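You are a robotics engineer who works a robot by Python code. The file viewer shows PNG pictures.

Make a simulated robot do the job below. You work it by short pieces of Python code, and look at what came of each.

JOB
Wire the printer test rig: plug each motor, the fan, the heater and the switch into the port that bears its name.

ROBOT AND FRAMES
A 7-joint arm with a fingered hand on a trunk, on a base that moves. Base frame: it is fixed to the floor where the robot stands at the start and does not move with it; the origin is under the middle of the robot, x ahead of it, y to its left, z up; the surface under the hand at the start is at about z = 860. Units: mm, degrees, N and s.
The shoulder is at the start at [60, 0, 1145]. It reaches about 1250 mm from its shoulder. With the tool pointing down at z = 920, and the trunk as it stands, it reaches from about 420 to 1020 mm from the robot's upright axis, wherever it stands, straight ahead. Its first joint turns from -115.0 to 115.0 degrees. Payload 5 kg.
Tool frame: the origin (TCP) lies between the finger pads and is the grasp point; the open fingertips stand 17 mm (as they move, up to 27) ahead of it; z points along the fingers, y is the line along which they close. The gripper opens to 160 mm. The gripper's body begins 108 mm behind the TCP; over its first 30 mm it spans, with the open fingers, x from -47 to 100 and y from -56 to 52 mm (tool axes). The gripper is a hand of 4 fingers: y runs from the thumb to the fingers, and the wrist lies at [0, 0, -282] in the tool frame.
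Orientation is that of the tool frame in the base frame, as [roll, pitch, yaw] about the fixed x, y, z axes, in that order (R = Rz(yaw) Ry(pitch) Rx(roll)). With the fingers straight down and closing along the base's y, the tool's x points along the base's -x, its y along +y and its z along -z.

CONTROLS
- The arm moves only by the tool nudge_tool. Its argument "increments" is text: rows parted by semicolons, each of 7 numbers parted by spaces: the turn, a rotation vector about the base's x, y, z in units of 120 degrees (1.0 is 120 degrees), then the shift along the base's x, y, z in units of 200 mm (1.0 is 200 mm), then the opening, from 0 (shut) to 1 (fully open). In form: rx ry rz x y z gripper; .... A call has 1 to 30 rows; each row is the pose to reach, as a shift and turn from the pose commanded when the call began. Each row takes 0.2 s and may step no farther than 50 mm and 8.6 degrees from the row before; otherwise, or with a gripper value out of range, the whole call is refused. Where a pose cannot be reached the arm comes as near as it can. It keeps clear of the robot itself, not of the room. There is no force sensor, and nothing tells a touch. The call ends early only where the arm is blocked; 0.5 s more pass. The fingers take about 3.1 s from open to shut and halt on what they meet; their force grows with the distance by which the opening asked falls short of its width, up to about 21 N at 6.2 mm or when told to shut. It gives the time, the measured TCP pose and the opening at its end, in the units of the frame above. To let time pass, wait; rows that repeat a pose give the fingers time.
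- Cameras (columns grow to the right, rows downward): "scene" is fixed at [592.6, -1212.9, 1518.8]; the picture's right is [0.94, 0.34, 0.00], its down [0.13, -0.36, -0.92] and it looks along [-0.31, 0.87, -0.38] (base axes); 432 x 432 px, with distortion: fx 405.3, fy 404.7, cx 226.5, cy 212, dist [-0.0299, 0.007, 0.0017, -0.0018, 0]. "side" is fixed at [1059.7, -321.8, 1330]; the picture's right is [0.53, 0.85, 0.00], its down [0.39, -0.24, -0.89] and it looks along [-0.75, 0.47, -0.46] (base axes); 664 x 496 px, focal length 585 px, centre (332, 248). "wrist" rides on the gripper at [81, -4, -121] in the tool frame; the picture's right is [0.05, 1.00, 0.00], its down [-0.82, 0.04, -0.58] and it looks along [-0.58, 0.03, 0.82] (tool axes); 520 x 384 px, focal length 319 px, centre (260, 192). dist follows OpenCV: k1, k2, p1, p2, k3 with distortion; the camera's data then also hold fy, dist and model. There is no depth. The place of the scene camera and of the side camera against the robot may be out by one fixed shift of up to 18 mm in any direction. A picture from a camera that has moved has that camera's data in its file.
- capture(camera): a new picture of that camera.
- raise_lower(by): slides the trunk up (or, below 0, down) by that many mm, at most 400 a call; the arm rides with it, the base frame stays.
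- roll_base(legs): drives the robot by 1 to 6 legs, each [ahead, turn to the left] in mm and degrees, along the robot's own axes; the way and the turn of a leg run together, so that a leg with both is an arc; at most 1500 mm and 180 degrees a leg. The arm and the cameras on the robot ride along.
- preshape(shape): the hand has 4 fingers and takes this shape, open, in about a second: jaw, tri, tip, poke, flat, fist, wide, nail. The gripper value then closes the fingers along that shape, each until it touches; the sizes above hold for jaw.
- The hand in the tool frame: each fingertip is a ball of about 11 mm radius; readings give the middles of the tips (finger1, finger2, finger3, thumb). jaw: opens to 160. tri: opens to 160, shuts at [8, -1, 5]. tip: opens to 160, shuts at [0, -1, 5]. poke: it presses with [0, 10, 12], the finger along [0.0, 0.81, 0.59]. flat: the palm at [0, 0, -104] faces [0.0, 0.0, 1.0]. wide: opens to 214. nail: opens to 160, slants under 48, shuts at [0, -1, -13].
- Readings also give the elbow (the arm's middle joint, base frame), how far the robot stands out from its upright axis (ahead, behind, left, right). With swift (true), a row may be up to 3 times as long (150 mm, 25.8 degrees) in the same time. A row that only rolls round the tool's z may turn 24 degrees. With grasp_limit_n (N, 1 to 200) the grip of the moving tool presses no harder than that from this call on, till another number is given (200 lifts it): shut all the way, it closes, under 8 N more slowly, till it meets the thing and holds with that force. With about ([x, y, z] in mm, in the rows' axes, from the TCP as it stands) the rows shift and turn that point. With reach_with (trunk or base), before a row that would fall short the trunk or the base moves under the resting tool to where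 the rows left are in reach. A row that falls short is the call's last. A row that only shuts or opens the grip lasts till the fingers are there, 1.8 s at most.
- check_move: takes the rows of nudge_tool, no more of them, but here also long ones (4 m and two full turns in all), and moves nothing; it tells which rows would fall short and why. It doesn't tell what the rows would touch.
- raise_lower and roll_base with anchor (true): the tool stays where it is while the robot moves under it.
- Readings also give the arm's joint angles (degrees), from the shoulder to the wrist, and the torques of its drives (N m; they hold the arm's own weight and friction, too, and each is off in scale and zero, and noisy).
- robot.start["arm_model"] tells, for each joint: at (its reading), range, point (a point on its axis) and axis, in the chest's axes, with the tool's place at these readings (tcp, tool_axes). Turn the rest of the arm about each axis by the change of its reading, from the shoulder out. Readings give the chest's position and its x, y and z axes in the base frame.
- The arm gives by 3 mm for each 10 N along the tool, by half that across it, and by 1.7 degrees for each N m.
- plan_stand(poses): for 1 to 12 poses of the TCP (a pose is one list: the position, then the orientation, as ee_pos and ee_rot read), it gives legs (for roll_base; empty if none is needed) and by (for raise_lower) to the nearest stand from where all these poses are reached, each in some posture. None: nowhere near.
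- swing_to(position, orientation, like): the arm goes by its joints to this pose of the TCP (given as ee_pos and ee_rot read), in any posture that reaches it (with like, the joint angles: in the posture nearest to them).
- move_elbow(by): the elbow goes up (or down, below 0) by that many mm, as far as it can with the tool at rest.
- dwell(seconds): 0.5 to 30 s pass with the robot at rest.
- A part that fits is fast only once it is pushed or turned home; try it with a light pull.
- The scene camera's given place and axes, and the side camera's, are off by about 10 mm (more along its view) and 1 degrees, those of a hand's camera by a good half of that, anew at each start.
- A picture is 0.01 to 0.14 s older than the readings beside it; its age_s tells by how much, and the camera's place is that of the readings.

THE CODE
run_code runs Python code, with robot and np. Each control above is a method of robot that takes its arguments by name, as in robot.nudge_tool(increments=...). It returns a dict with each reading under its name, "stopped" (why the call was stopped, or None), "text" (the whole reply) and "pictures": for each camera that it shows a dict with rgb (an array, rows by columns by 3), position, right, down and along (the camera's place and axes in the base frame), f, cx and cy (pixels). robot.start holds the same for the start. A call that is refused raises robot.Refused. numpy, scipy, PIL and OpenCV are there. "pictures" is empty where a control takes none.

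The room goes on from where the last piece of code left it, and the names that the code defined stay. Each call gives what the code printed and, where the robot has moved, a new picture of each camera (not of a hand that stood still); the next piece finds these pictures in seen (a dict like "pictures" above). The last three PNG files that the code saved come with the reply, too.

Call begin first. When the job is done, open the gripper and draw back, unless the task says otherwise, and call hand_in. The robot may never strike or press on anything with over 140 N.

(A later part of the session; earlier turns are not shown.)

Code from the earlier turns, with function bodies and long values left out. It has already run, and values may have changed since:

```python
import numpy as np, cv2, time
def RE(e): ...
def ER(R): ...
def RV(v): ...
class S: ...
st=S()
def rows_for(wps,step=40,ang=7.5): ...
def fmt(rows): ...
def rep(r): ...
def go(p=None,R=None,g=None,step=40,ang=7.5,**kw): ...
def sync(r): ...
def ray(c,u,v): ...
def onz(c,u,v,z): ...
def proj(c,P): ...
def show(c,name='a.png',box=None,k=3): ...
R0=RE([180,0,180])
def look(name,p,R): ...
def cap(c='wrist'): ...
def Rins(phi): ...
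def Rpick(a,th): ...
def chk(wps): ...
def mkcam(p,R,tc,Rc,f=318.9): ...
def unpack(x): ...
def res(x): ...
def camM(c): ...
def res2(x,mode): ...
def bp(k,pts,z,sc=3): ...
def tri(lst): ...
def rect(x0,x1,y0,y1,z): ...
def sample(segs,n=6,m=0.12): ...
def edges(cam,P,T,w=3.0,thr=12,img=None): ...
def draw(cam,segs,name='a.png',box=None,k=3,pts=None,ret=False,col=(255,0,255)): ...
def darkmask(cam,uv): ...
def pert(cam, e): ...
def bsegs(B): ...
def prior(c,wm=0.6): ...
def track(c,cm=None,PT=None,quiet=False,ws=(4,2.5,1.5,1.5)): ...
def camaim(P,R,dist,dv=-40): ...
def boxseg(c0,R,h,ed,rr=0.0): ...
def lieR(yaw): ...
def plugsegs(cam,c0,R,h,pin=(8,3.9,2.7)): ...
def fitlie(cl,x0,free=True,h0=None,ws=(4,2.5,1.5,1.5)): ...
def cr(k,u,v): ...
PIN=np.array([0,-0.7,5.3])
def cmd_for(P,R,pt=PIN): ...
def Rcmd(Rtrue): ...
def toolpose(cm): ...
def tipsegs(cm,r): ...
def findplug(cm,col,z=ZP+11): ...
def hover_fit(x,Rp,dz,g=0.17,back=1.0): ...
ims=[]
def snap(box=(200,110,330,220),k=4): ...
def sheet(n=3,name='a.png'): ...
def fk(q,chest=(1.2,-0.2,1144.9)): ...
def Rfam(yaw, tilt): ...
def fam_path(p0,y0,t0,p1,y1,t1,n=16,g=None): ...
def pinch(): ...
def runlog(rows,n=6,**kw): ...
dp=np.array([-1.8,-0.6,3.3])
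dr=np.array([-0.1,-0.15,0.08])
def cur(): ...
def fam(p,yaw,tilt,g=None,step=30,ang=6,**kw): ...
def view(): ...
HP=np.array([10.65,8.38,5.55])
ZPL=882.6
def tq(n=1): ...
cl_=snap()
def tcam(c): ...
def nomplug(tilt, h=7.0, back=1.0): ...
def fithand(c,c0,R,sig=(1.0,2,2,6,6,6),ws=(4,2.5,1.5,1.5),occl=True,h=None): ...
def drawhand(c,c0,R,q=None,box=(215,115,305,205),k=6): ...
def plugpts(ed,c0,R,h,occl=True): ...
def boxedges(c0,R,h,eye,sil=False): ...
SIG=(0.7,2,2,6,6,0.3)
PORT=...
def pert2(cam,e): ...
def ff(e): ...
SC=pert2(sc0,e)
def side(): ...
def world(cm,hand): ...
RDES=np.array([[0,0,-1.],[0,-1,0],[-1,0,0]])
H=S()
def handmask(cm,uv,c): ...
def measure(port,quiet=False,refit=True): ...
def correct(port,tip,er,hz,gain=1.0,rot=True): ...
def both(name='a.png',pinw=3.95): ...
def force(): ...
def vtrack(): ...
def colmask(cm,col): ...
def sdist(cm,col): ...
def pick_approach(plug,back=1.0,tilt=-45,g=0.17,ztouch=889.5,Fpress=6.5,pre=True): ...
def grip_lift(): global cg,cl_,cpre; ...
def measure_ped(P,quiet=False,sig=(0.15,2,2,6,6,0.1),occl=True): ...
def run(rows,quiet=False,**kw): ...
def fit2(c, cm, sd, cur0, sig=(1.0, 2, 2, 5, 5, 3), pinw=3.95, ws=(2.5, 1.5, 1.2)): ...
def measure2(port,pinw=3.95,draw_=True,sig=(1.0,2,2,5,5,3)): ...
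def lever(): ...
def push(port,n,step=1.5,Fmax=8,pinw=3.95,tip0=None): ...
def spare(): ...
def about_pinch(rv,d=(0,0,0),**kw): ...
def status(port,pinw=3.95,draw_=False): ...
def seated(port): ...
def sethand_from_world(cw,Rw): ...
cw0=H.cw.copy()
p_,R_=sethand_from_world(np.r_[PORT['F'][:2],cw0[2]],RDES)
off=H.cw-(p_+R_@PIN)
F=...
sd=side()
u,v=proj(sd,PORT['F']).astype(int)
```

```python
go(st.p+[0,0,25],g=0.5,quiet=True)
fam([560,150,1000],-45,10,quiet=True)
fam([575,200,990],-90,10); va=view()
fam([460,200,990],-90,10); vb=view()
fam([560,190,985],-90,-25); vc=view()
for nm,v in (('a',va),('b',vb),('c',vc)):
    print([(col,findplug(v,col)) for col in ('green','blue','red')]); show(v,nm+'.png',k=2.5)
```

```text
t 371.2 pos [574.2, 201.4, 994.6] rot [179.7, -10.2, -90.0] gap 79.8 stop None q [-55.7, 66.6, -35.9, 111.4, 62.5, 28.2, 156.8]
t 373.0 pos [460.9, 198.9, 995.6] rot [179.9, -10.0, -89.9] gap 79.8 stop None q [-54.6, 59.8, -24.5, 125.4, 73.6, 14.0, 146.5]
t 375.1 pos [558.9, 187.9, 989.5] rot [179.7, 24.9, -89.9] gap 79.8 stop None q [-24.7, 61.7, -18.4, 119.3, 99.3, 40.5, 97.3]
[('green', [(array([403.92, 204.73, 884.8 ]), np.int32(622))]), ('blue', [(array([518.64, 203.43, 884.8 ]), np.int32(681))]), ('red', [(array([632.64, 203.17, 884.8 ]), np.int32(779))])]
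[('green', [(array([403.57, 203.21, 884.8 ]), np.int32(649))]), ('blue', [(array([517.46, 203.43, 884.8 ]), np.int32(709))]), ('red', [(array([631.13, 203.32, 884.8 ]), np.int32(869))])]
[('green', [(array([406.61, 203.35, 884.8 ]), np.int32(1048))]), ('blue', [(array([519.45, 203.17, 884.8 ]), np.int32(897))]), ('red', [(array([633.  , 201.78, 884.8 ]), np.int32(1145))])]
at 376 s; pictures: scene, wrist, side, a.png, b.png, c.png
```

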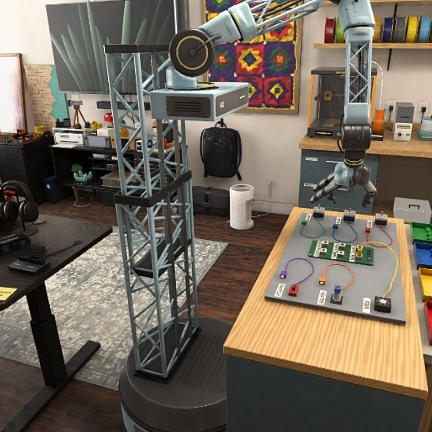

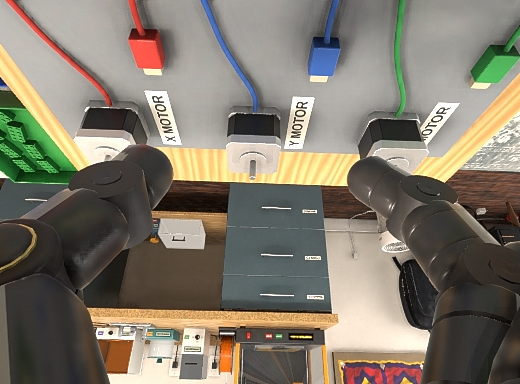

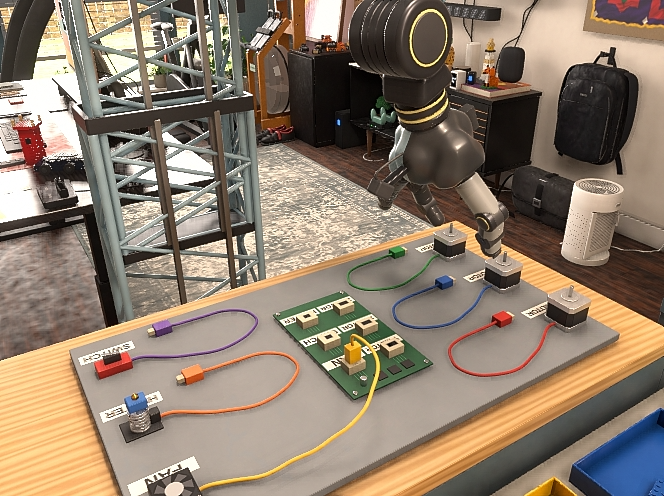

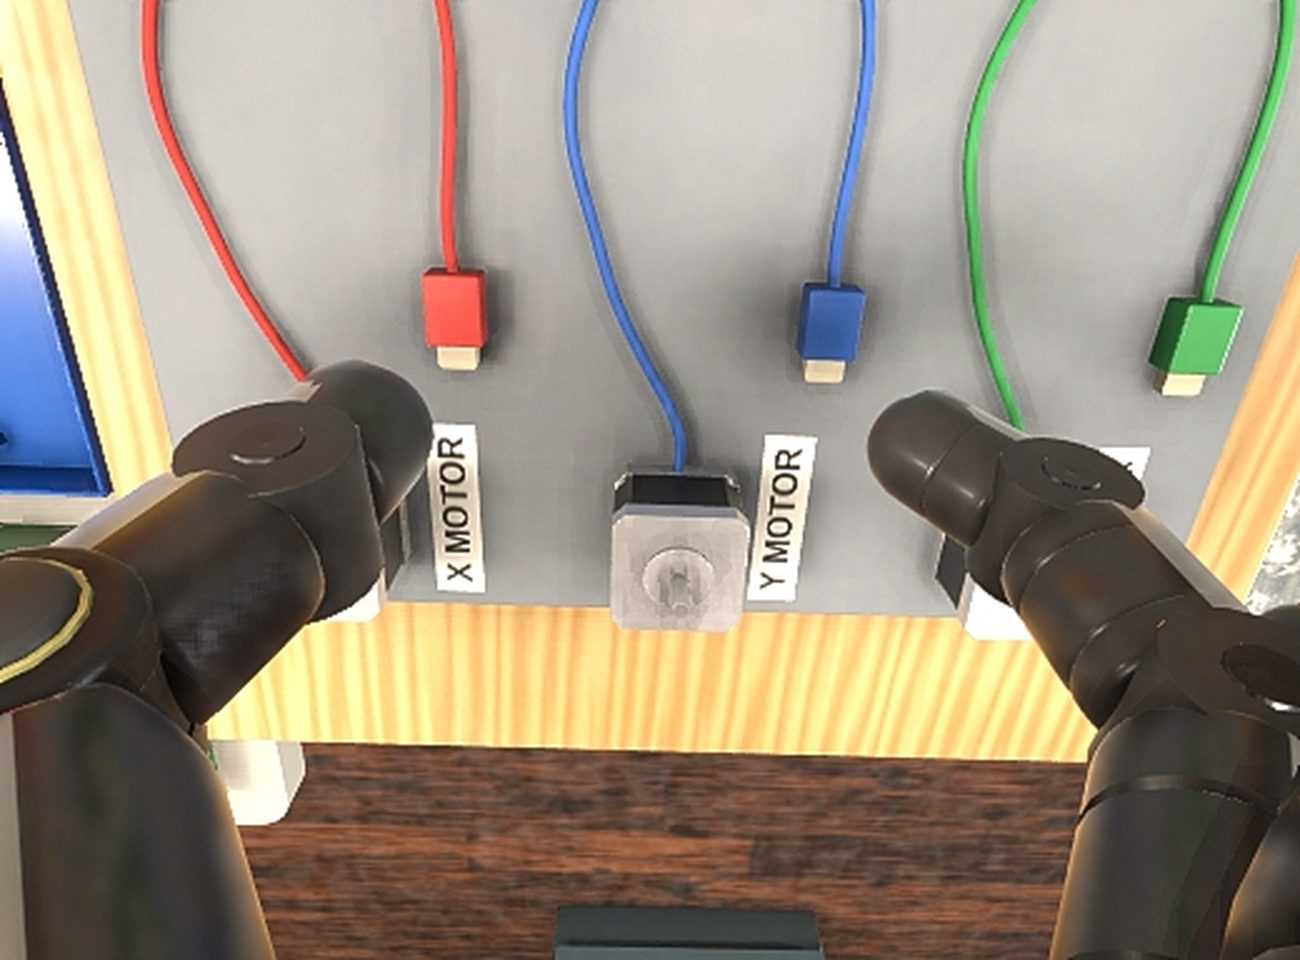

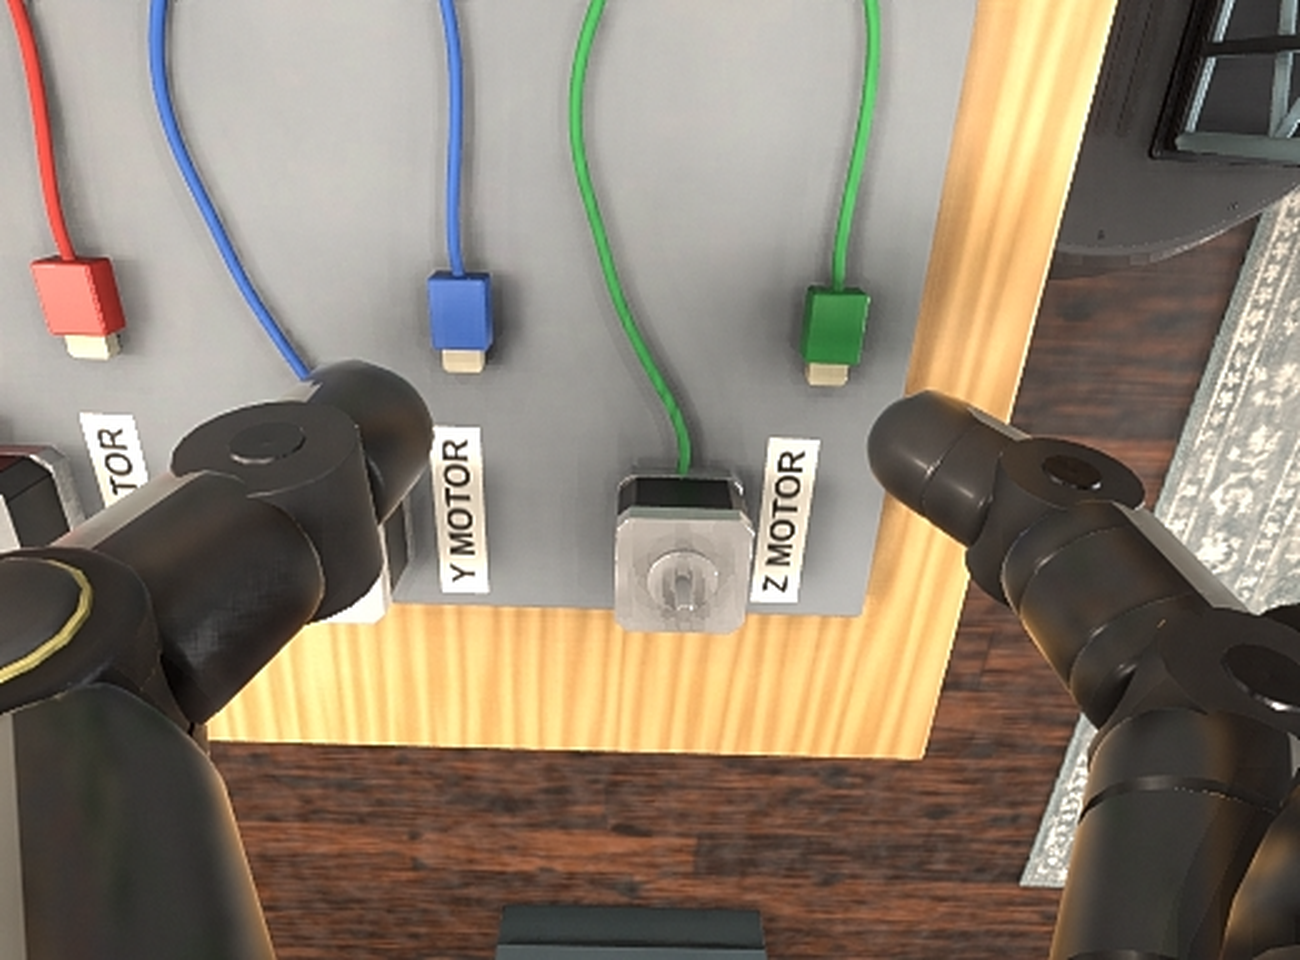

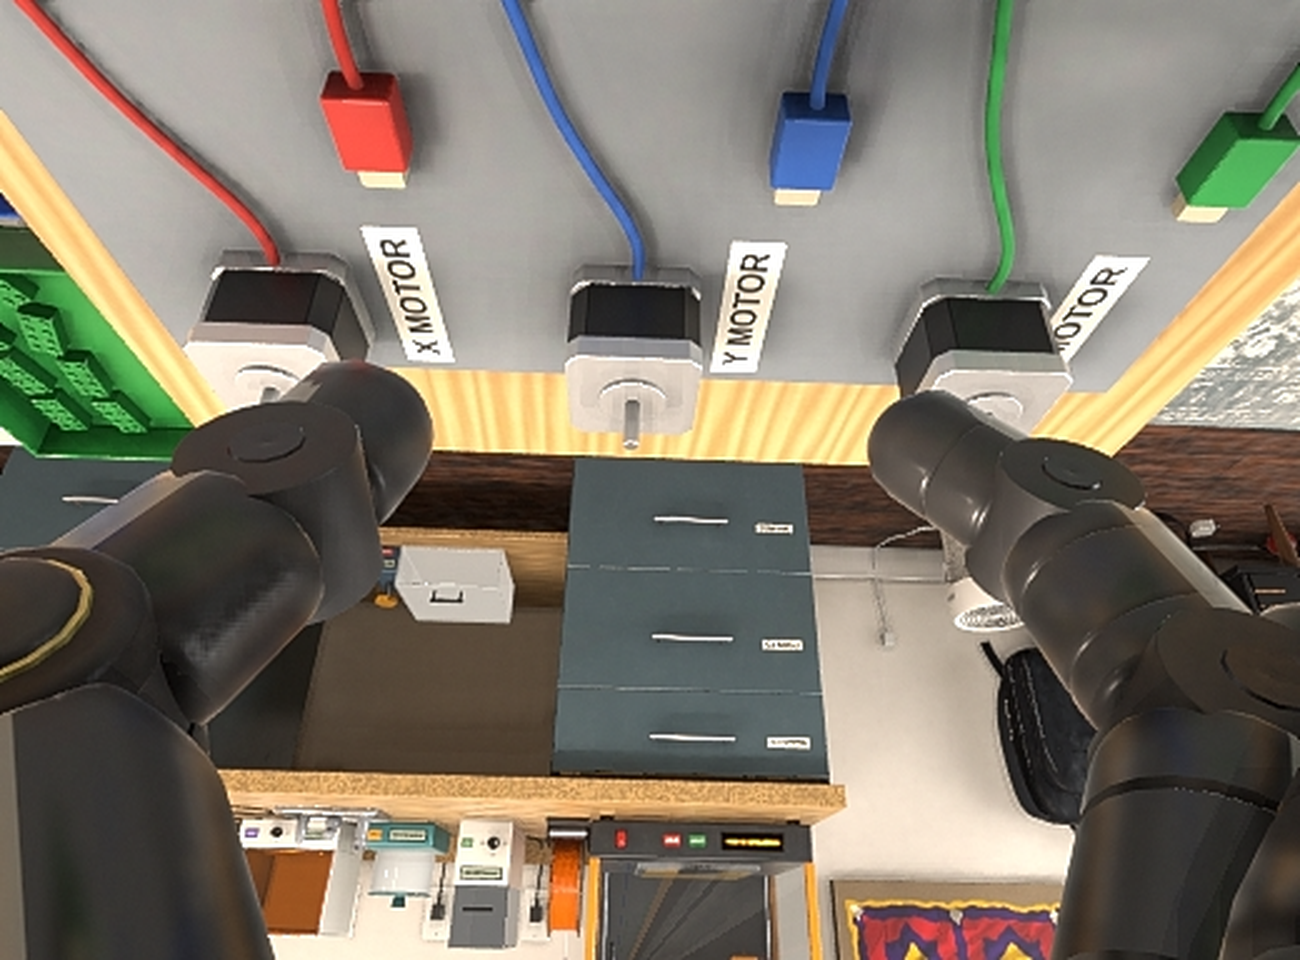

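```python
PL={}
for col,p0 in (('green',[404.5,203.7]),('blue',[518.4,203.3]),('red',[632.2,202.8])):
    x=fitlie([va,vb,vc],np.r_[p0,ZPL,90,HP],ws=(5,3,2,1.5)); print(col,x[:7]); PL[col]=np.r_[x[:2],ZPL,x[3]]
print('shaft Y',tri([(va,679/2.5,592/2.5),(vc,631/2.5,442/2.5)]),'shaft Z',tri([(vb,684/2.5,598/2.5),(SC,50+1204/3,200+73/3)]),'Y',tri([(vc,631/2.5,442/2.5),(SC,50+1366/3,200+157/3)]))
t,yaw=pick_approach(PL['red'],tilt=-41,Fpress=5)
grip_lift(); sheet(2)
```

```text
green [403.55 204.16 881.36  90.42  10.7    7.95   5.45]
blue [518.2  204.15 881.67  89.85  10.6    8.24   5.6 ]
red [633.14 204.04 882.25  89.44  10.62   8.18   5.57]
shaft Y [563.34 268.71 936.33] shaft Z [448.22 274.56 931.72] Y [563.14 275.66 932.41]
plug rel pinch (a,w,z) 3.2200944102290308 -1.5062650762937406 -20.858790571625377 yaw 0.6847792008173741 ee-cmd [-0.79 -1.77  1.7 ]
   2.5 [ 0.07  0.1  -0.08] F 0.5 896.2
   1.5 [0.2  0.07 0.02] F 0.4 895.0
   0.5 [-0.04 -0.23 -0.08] F 1.2 894.4
   -0.5 [ 0.14 -0.39 -0.03] F 2.1 895.1
   -1.5 [ 0.09 -1.17  0.06] F 6.2 894.7
9.2 [[30.7, 108.5, -3.4], [0.2, 16.4, 6.1], [-30.0, 107.3, -1.5], [0.0, -18.6, 5.0]]
at 393 s; pictures: scene, wrist, side, a.png
```

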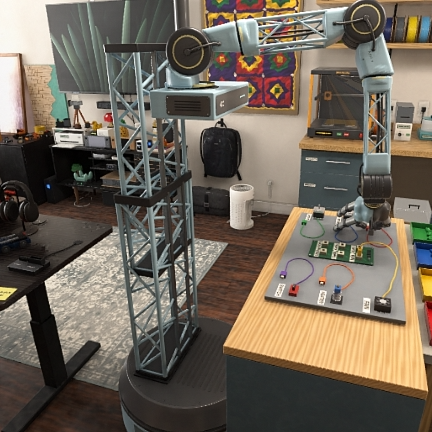

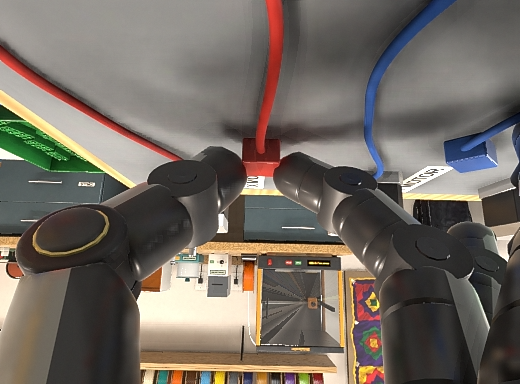

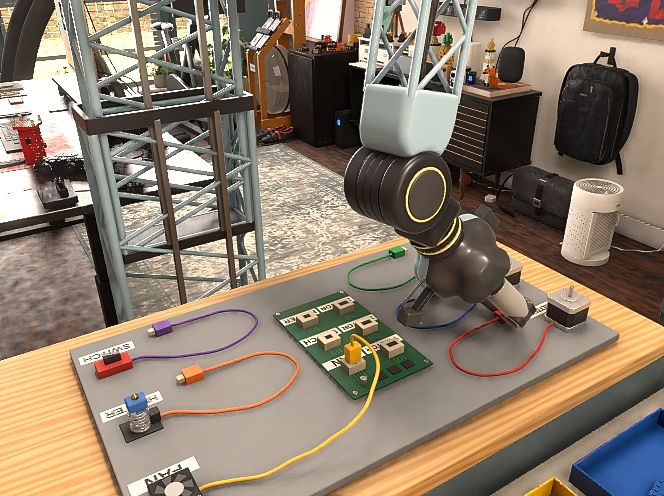

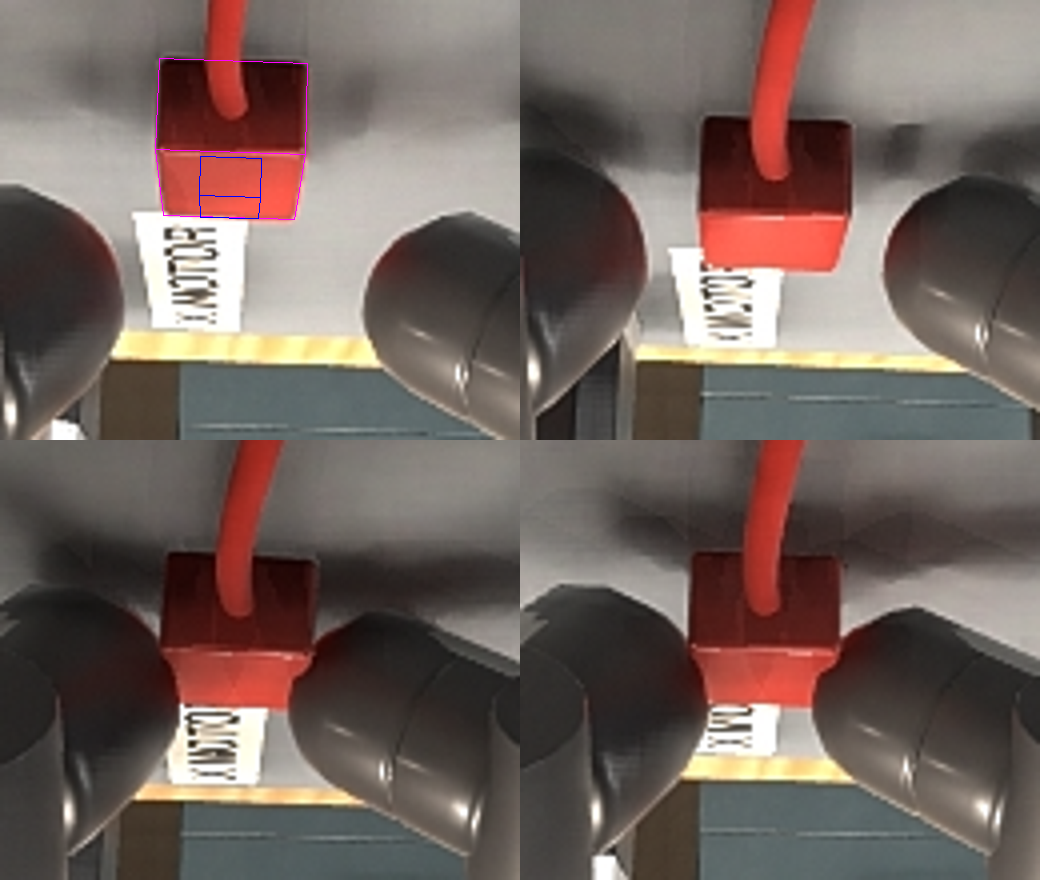

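```python
def Rfam(yaw,tilt,roll=0):
    return RV([0,0,yaw])@RV([-roll,0,0])@RV([0,-tilt,0])@RV([0,0,180])@R0
def cur():
    R=RV(dr)@st.R; y=R[:,1]; yaw=np.degrees(np.arctan2(y[0],-y[1])); roll=np.degrees(np.arcsin(y[2])); Rl=RV([roll,0,0])@RV([0,0,-yaw])@R
    return pinch(),yaw,np.degrees(np.arctan2(Rl[0,2],-Rl[2,2])),roll
def fam(p,yaw,tilt,g=None,step=30,ang=6,roll=0,**kw):
    p0,y0,t0,r0=cur(); p=np.array(p,float)
    n=max(1,int(np.ceil(np.linalg.norm(p-p0)/step)),int(np.ceil(np.linalg.norm([yaw-y0,tilt-t0,roll-r0])/ang))); wp=[]
    for f_ in np.linspace(0,1,n+1)[1:]:
        R=Rcmd(Rfam(y0+(yaw-y0)*f_,t0+(tilt-t0)*f_,r0+(roll-r0)*f_)); wp.append((cmd_for(p0+(p-p0)*f_,R),R,g))
    return run(rows_for(wp,step=49,ang=8.5),**kw)
p0,y0,t0,_=cur(); print(cur())
fam([p0[0],p0[1],912],y0,-38,step=5,roll=2,quiet=True)
fam([655,188,912],-42,-35,step=6,ang=3,roll=4,quiet=True); T0=tq(2); snap(box=(160,90,360,240),k=3)
fam([655,188,893],-42,-35,step=4,roll=4,quiet=True); print(tq(1)-T0); snap(box=(160,90,360,240),k=3)
go(g=0.17,quiet=True); snap(box=(160,90,360,240),k=3)
fam([655,188,925],-42,-30,step=10,quiet=True)
fam([600,190,985],-80,0); va=view(); print([(col,findplug(va,col)) for col in ('green','blue','red')])
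sheet(); show(va,'b.png',k=2)
```

```text
(array([634.63, 203.02, 898.  ]), np.float64(-90.55928654424214), np.float64(-40.99999999999997), np.float64(1.4456643733237724e-14))
[-1.1   0.79 -0.1   1.14  0.03 -0.19  0.03]
t 405.8 pos [600.6, 191.6, 991.8] rot [-179.9, 0.4, -80.2] gap 28.5 stop None q [-46.7, 63.9, -32.7, 112.2, 76.4, 30.3, 127.0]
[('green', [(array([401.55, 202.78, 884.8 ]), np.int32(378))]), ('blue', [(array([536.42, 205.49, 884.8 ]), np.int32(606))]), ('red', [(array([653.57, 185.7 , 884.8 ]), np.int32(982))])]
at 406 s; pictures: scene, wrist, side, a.png, b.png
```

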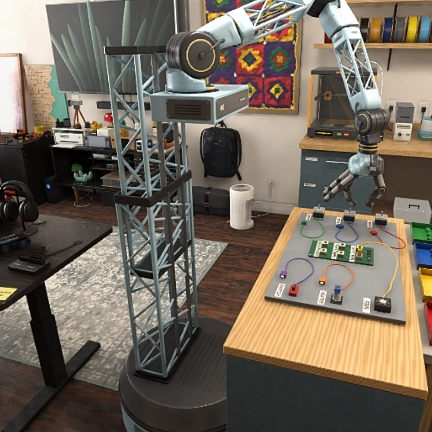

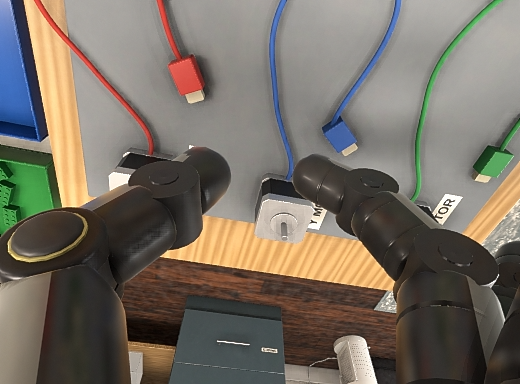

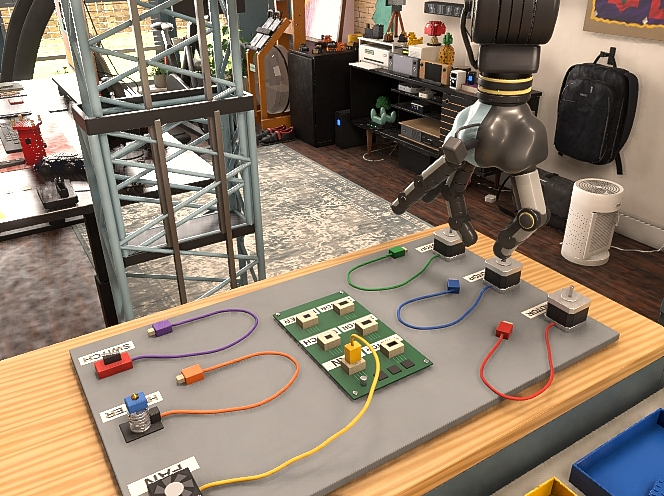

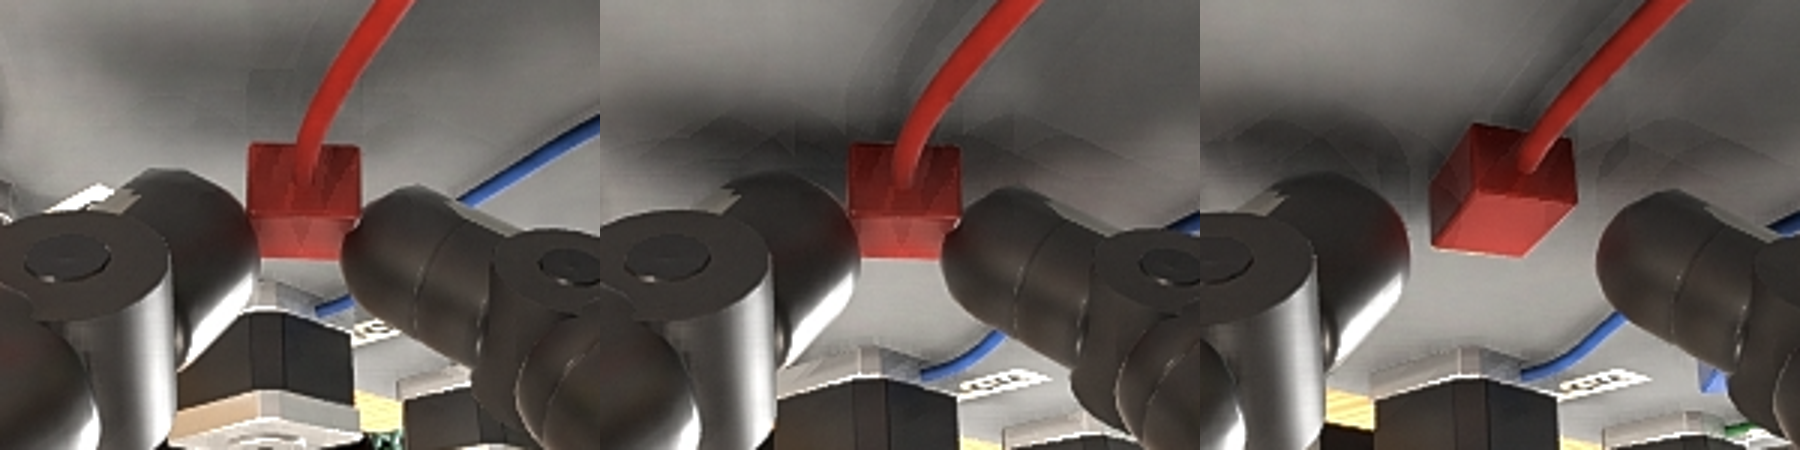

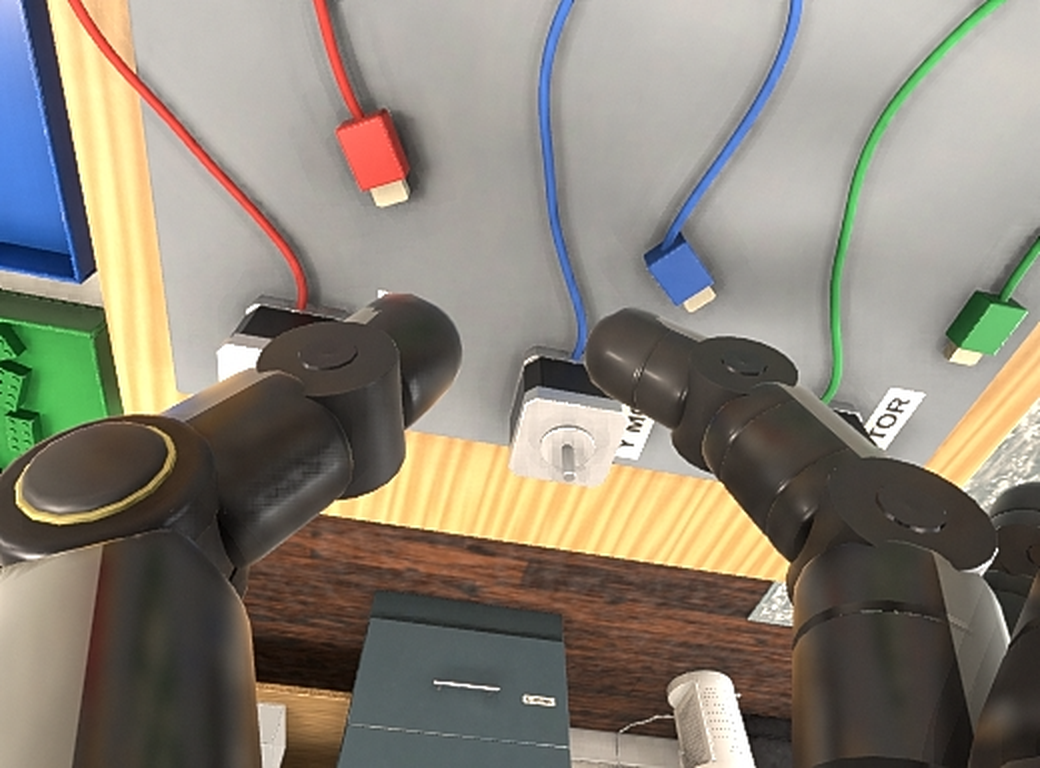

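```python
fam([536,200,950],-90,5,g=0.3); vb=view(); sd=side()
for cm,k,hw in ((va,8,37),(vb,6,49),(sd,12,25)):
    u,v=proj(cm,[536,203,885]).astype(int); ims.append(draw(cm,[],box=(u-hw,v-hw,u+hw,v+hw),k=k,ret=True)); print(u-hw,v-hw)
sheet()
```

```text
t 407.4 pos [533.6, 200.1, 957.0] rot [179.8, -4.9, -89.8] gap 48.1 stop None q [-52.1, 66.1, -30.1, 116.8, 81.5, 23.8, 136.5]
303 94
208 82
427 261
at 408 s; pictures: scene, wrist, side, a.png
```

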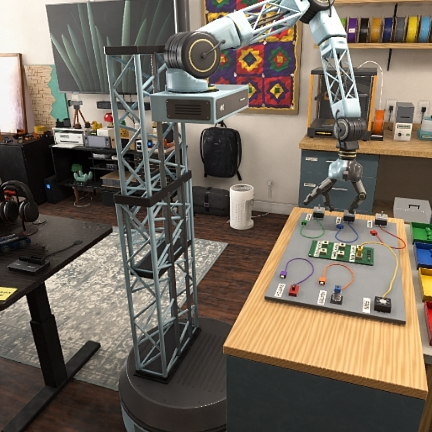

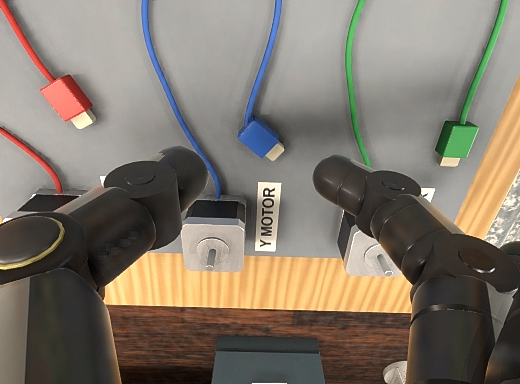

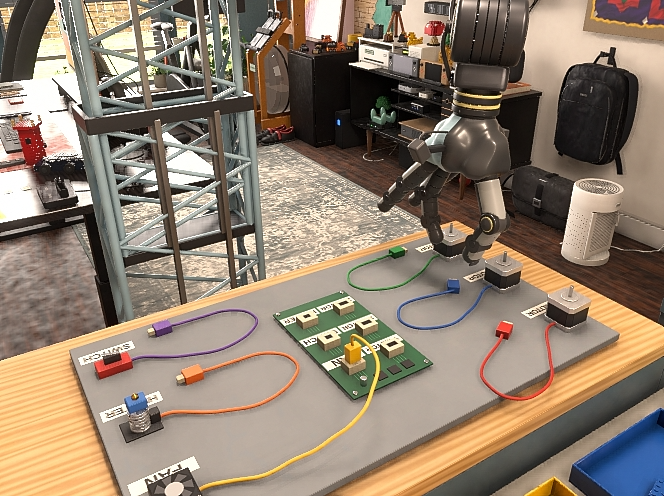

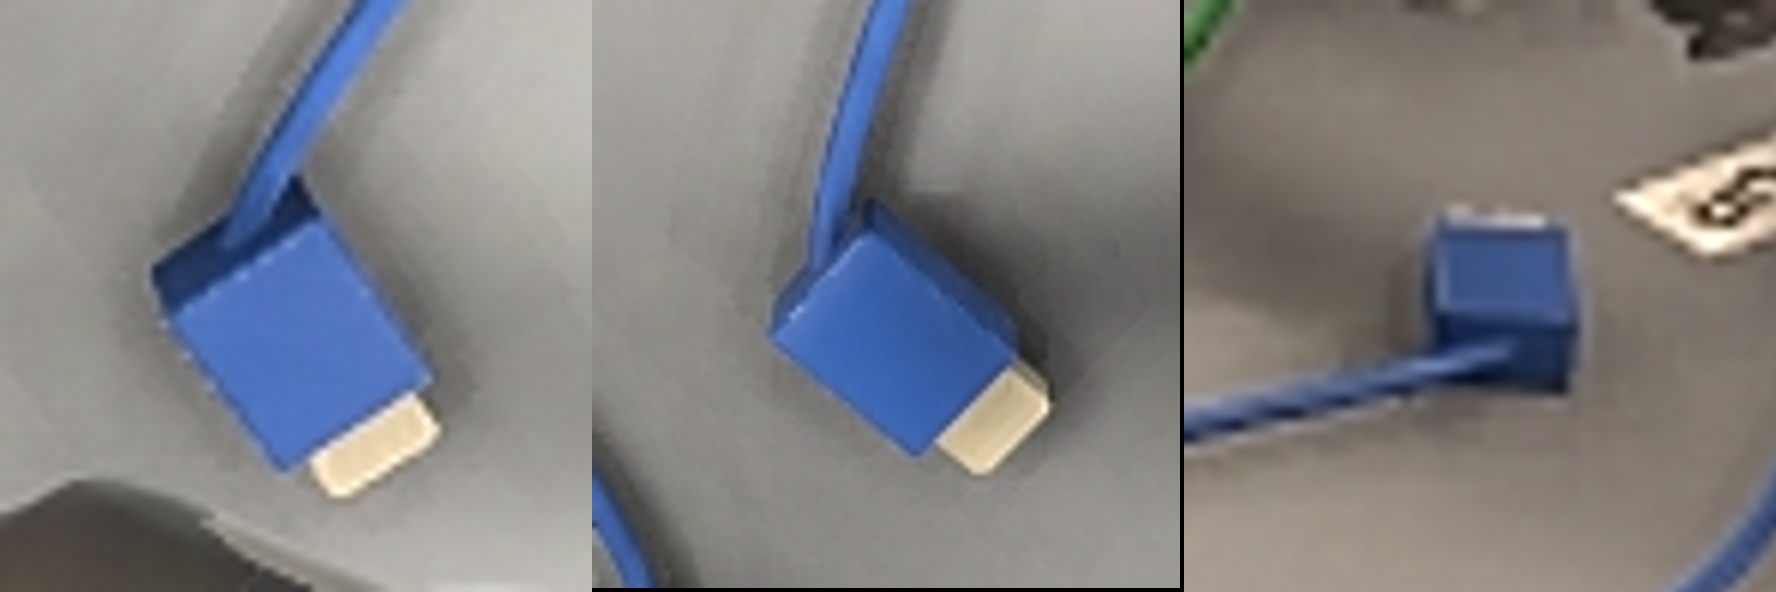

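```python
x=fitlie([va,vb],np.r_[536.4,205,ZPL-0.7,138,HP],ws=(6,4,3,2,1.5)); print(x[:7]); PL['blue']=np.r_[x[:2],ZPL,x[3]]
print(findplug(vb,'green'))
t,yaw=pick_approach(PL['blue'],tilt=-41,Fpress=5,back=1.5)
grip_lift(); sheet(2)
```

```text
[535.48 206.93 882.95 140.1   10.59   8.19   5.54]
[(array([405.93, 203.69, 884.8 ]), np.int32(980))]
plug rel pinch (a,w,z) -0.3259987870142249 0.8445213104255586 -16.745539190720592 yaw 1.0325234906205196 ee-cmd [-0.05  1.7  -2.1 ]
   2.5 [-0.05 -0.09 -0.01] F 0.5 895.6
   1.5 [-0.16 -0.02  0.02] F 0.1 894.1
   0.5 [-0.12 -0.85 -0.03] F 4.5 893.1
   -0.5 [-0.07 -1.5   0.07] F 8.0 894.7
10.1 [[30.4, 109.6, -2.2], [-0.1, 16.1, 7.7], [-29.7, 108.8, -2.6], [0.3, -20.2, 4.7]]
at 426 s; pictures: scene, wrist, side, a.png
```

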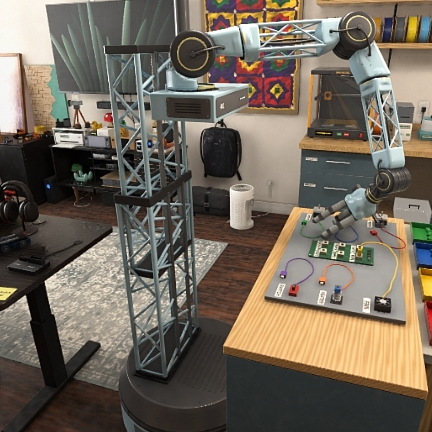

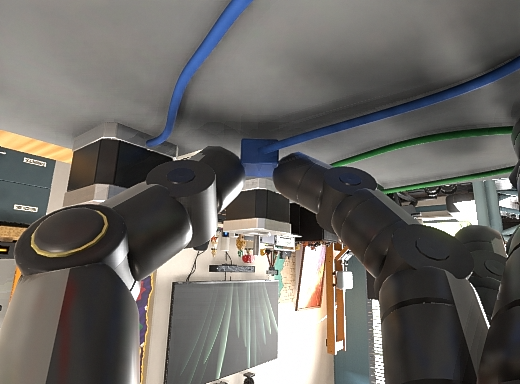

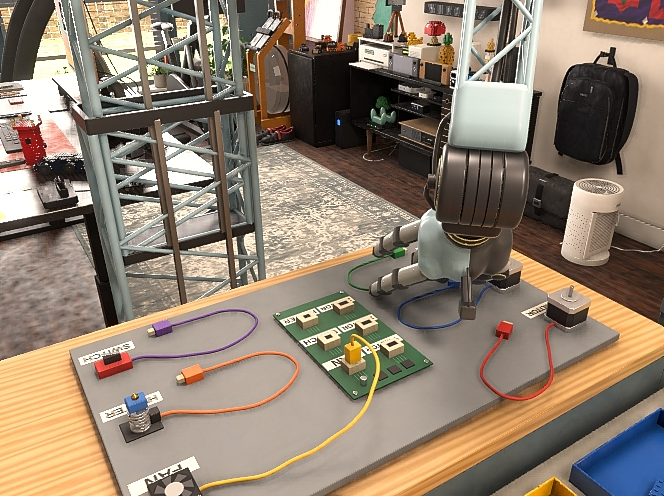

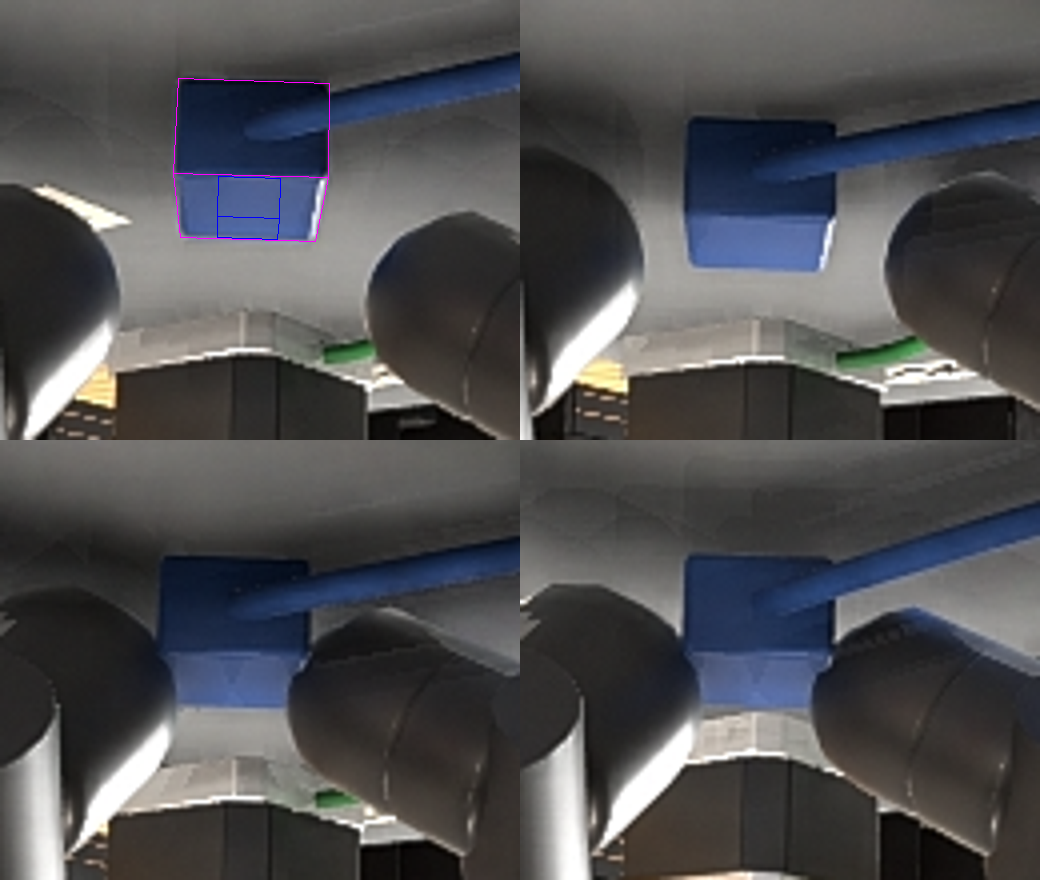

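```python
c0,Rh=nomplug(-41,h=8.0,back=1.5); c0n,Rhn,x,q=fithand(cl_,c0,Rh,SIG); print(x); H.ref=(c0n,Rhn); H.cur=H.ref
p0,y0,t0,_=cur()
fam([p0[0],p0[1],916],y0,-41,step=5,quiet=True)
G=np.array([404.8,204.0,ZPL])
fam([G[0],G[1]-1.5,916],-89.6,-41,step=7,ang=3)
cm=view(); c=cap(); c0n,Rhn,x,q=fithand(c,*H.cur,(0.15,2,2,6,6,0.1)); print(x); H.cur=(c0n,Rhn)
xg=fitlie([cm],np.r_[G,90.4,HP],free=False,ws=(6,4,2.5,1.5)); print(xg[:4]); cw,Rw=world(cm,H.cur); print(cw)
draw(cm,plugsegs(cm,xg[:3],lieR(xg[3]),HP)+plugsegs(cm,cw,Rw,HP),box=(160,50,360,220),k=6)
```

```text
[ 0.12 -0.46 -0.24 -1.32 -2.71  0.01]
t 431.1 pos [404.7, 197.2, 920.1] rot [179.9, 41.2, -89.7] gap 10.1 stop None q [-15.1, 76.0, -10.6, 129.1, 117.0, 59.3, 64.1]
[ 0.04 -0.05 -0.05  1.49 -0.83 -0.  ]
[403.72 202.07 882.7   91.34]
[405.65 203.1  907.79]
at 432 s; pictures: scene, wrist, side, a.png
```

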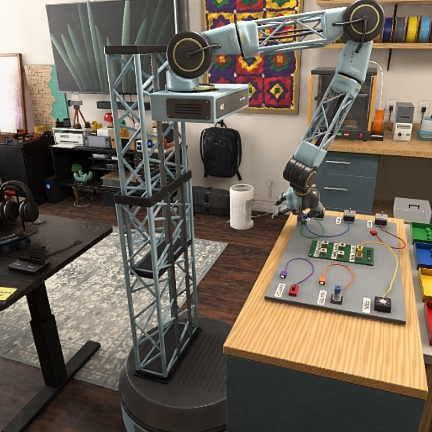

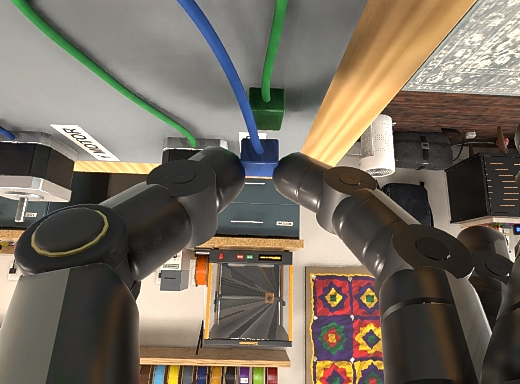

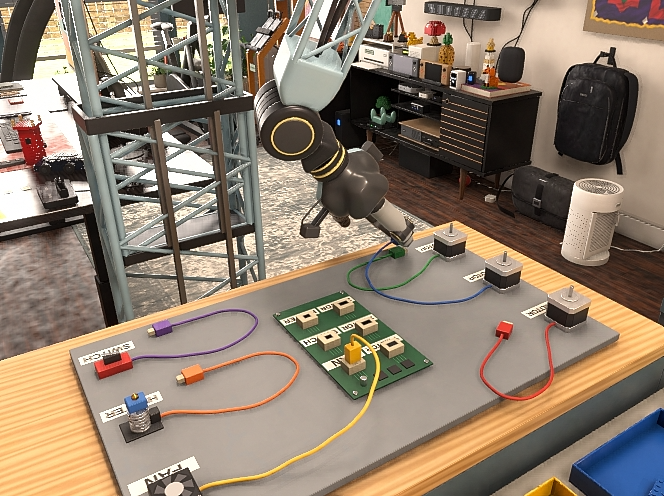

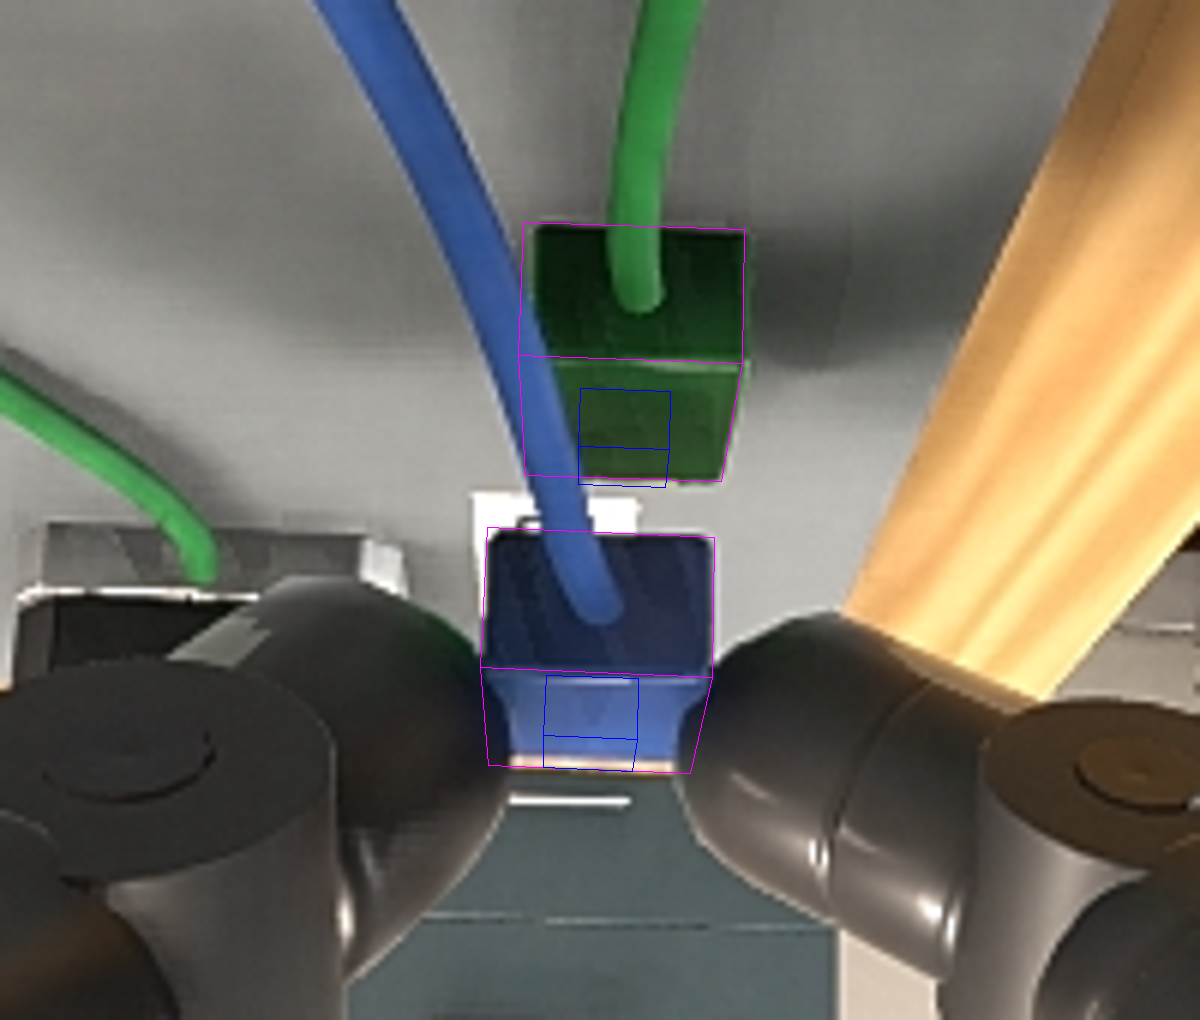

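```python
def deepen(xy,ztop,yaw,tilt0,tilt1,dyaw=2.5,back=1.5,hfin=6.2,Fmax=9):
    global T0
    a=np.array([-np.cos(np.radians(yaw)),-np.sin(np.radians(yaw)),0]); P=np.array([xy[0],xy[1],ztop])
    fam(P+[0,0,17],yaw,tilt0,step=4,quiet=True); T0=tq(2); bx=(200,100,330,210)
    for h in (14.5,13.3,12.1,10.9):
        r=fam(P+[0,0,h],yaw,tilt0,quiet=True); F=abs((tq(1)-T0)[5])/lever(); print('h',h,'F %.1f'%F)
        if F>2: break
    snap(box=bx); go(g=0.0,grasp_limit_n=1,quiet=True); robot.dwell(seconds=1); snap(box=bx)
    hs=np.linspace(h,hfin,5)[1:]
    for i,hh in enumerate(hs):
        f_=(i+1)/len(hs); r=fam(P-a*back*f_+[0,0,hh],yaw+dyaw*f_,tilt0+(tilt1-tilt0)*f_,ang=1.5,quiet=True); d=tq(1)-T0; F=abs(d[5])/lever()
        print('h %.1f'%hh,'F %.1f'%F,d[4:],'ee-cmd',np.array(r['ee_pos'])-st.p-dp,r['finger_gap']); snap(box=bx)
        if F>Fmax: break
p0=pinch()
deepen(p0[:2]+[-2.2,0.3],888.2,-89.6,-41,-48); sheet()
```

```text
h 14.5 F 0.1
h 13.3 F 1.6
h 12.1 F 4.5
h 10.6 F 0.1 [0.14 0.02 0.03] ee-cmd [-0.87 -1.82  0.18] 12.0
h 9.2 F 0.5 [ 0.04  0.11 -0.03] ee-cmd [-0.11 -1.52 -0.23] 11.6
h 7.7 F 0.6 [-0.02  0.12  0.12] ee-cmd [ 0.54  0.18 -0.44] 11.7
h 6.2 F 0.9 [0.   0.2  0.08] ee-cmd [-0.81 -0.13 -1.05] 11.6
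at 443 s; pictures: scene, wrist, side, a.png
```

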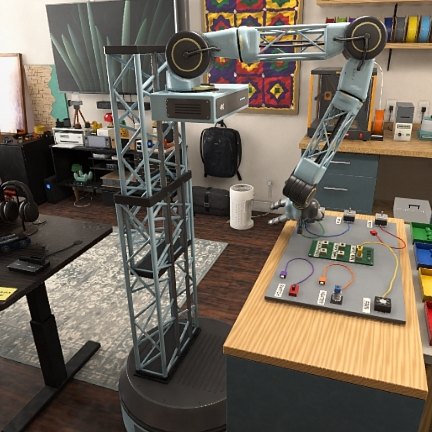

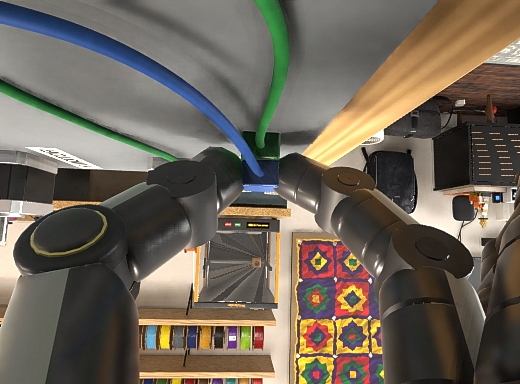

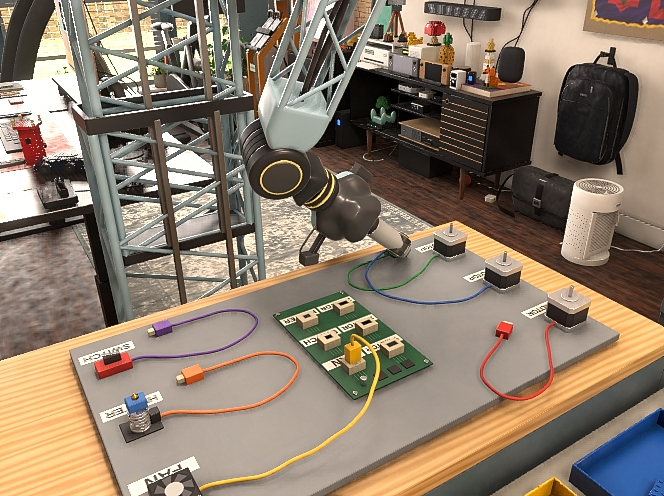

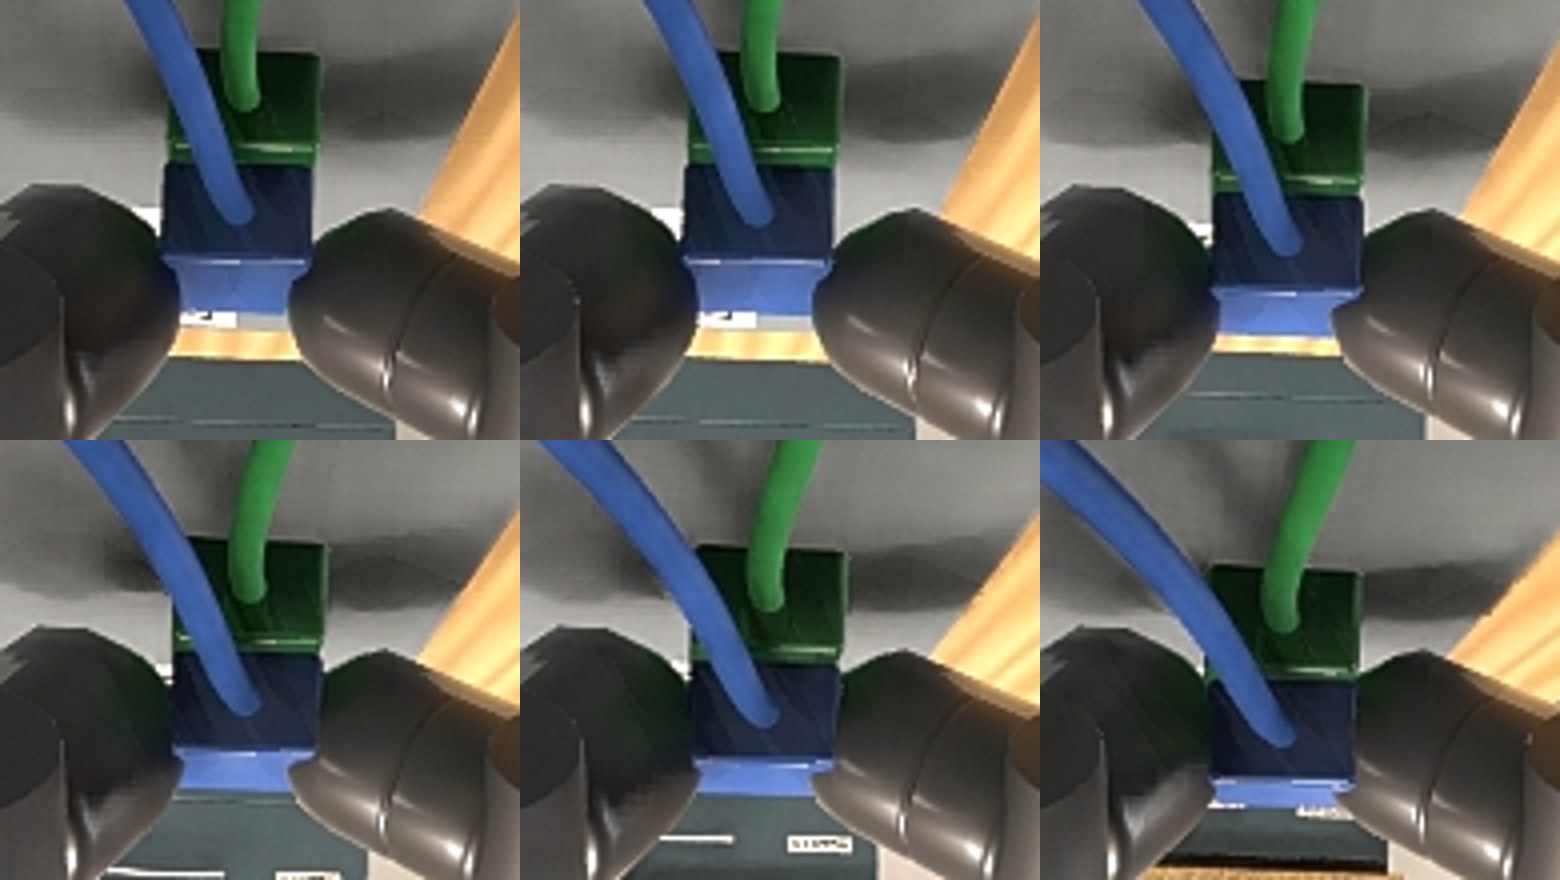

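```python
def firm_lift(dz=22):
    go(g=0.0,grasp_limit_n=3,quiet=True); go(st.p+[0,0,6],step=3,quiet=True); snap(box=(200,100,330,210)); go(st.p+[0,0,dz-6],step=5,quiet=True)
    go(g=0.03,grasp_limit_n=12,quiet=True); r=robot.dwell(seconds=1.0); print(r['finger_gap'],r['fingertips']); return snap(box=(200,100,330,210))
c=firm_lift(); sheet(2,'b.png')
c0,Rh=nomplug(-48,h=0.3,back=4)
c0n,Rhn,x,q=fithand(c,c0,Rh@RV([0,0,-2]),(2,3,3,6,6,3),occl=True,ws=(6,4,2.5,1.5)); print(x); drawhand(c,c0n,Rhn,q,k=9); sheet()
H.ref=(c0n,Rhn); H.cur=H.ref
```

```text
9.3 [[30.6, 99.0, 3.1], [0.3, 12.8, 6.0], [-31.3, 98.9, 3.3], [-0.7, -18.0, 3.8]]
[ 1.02 -2.09  0.14 -1.63 -2.82 -0.1 ]
at 448 s; pictures: scene, wrist, side, b.png, a.png
```

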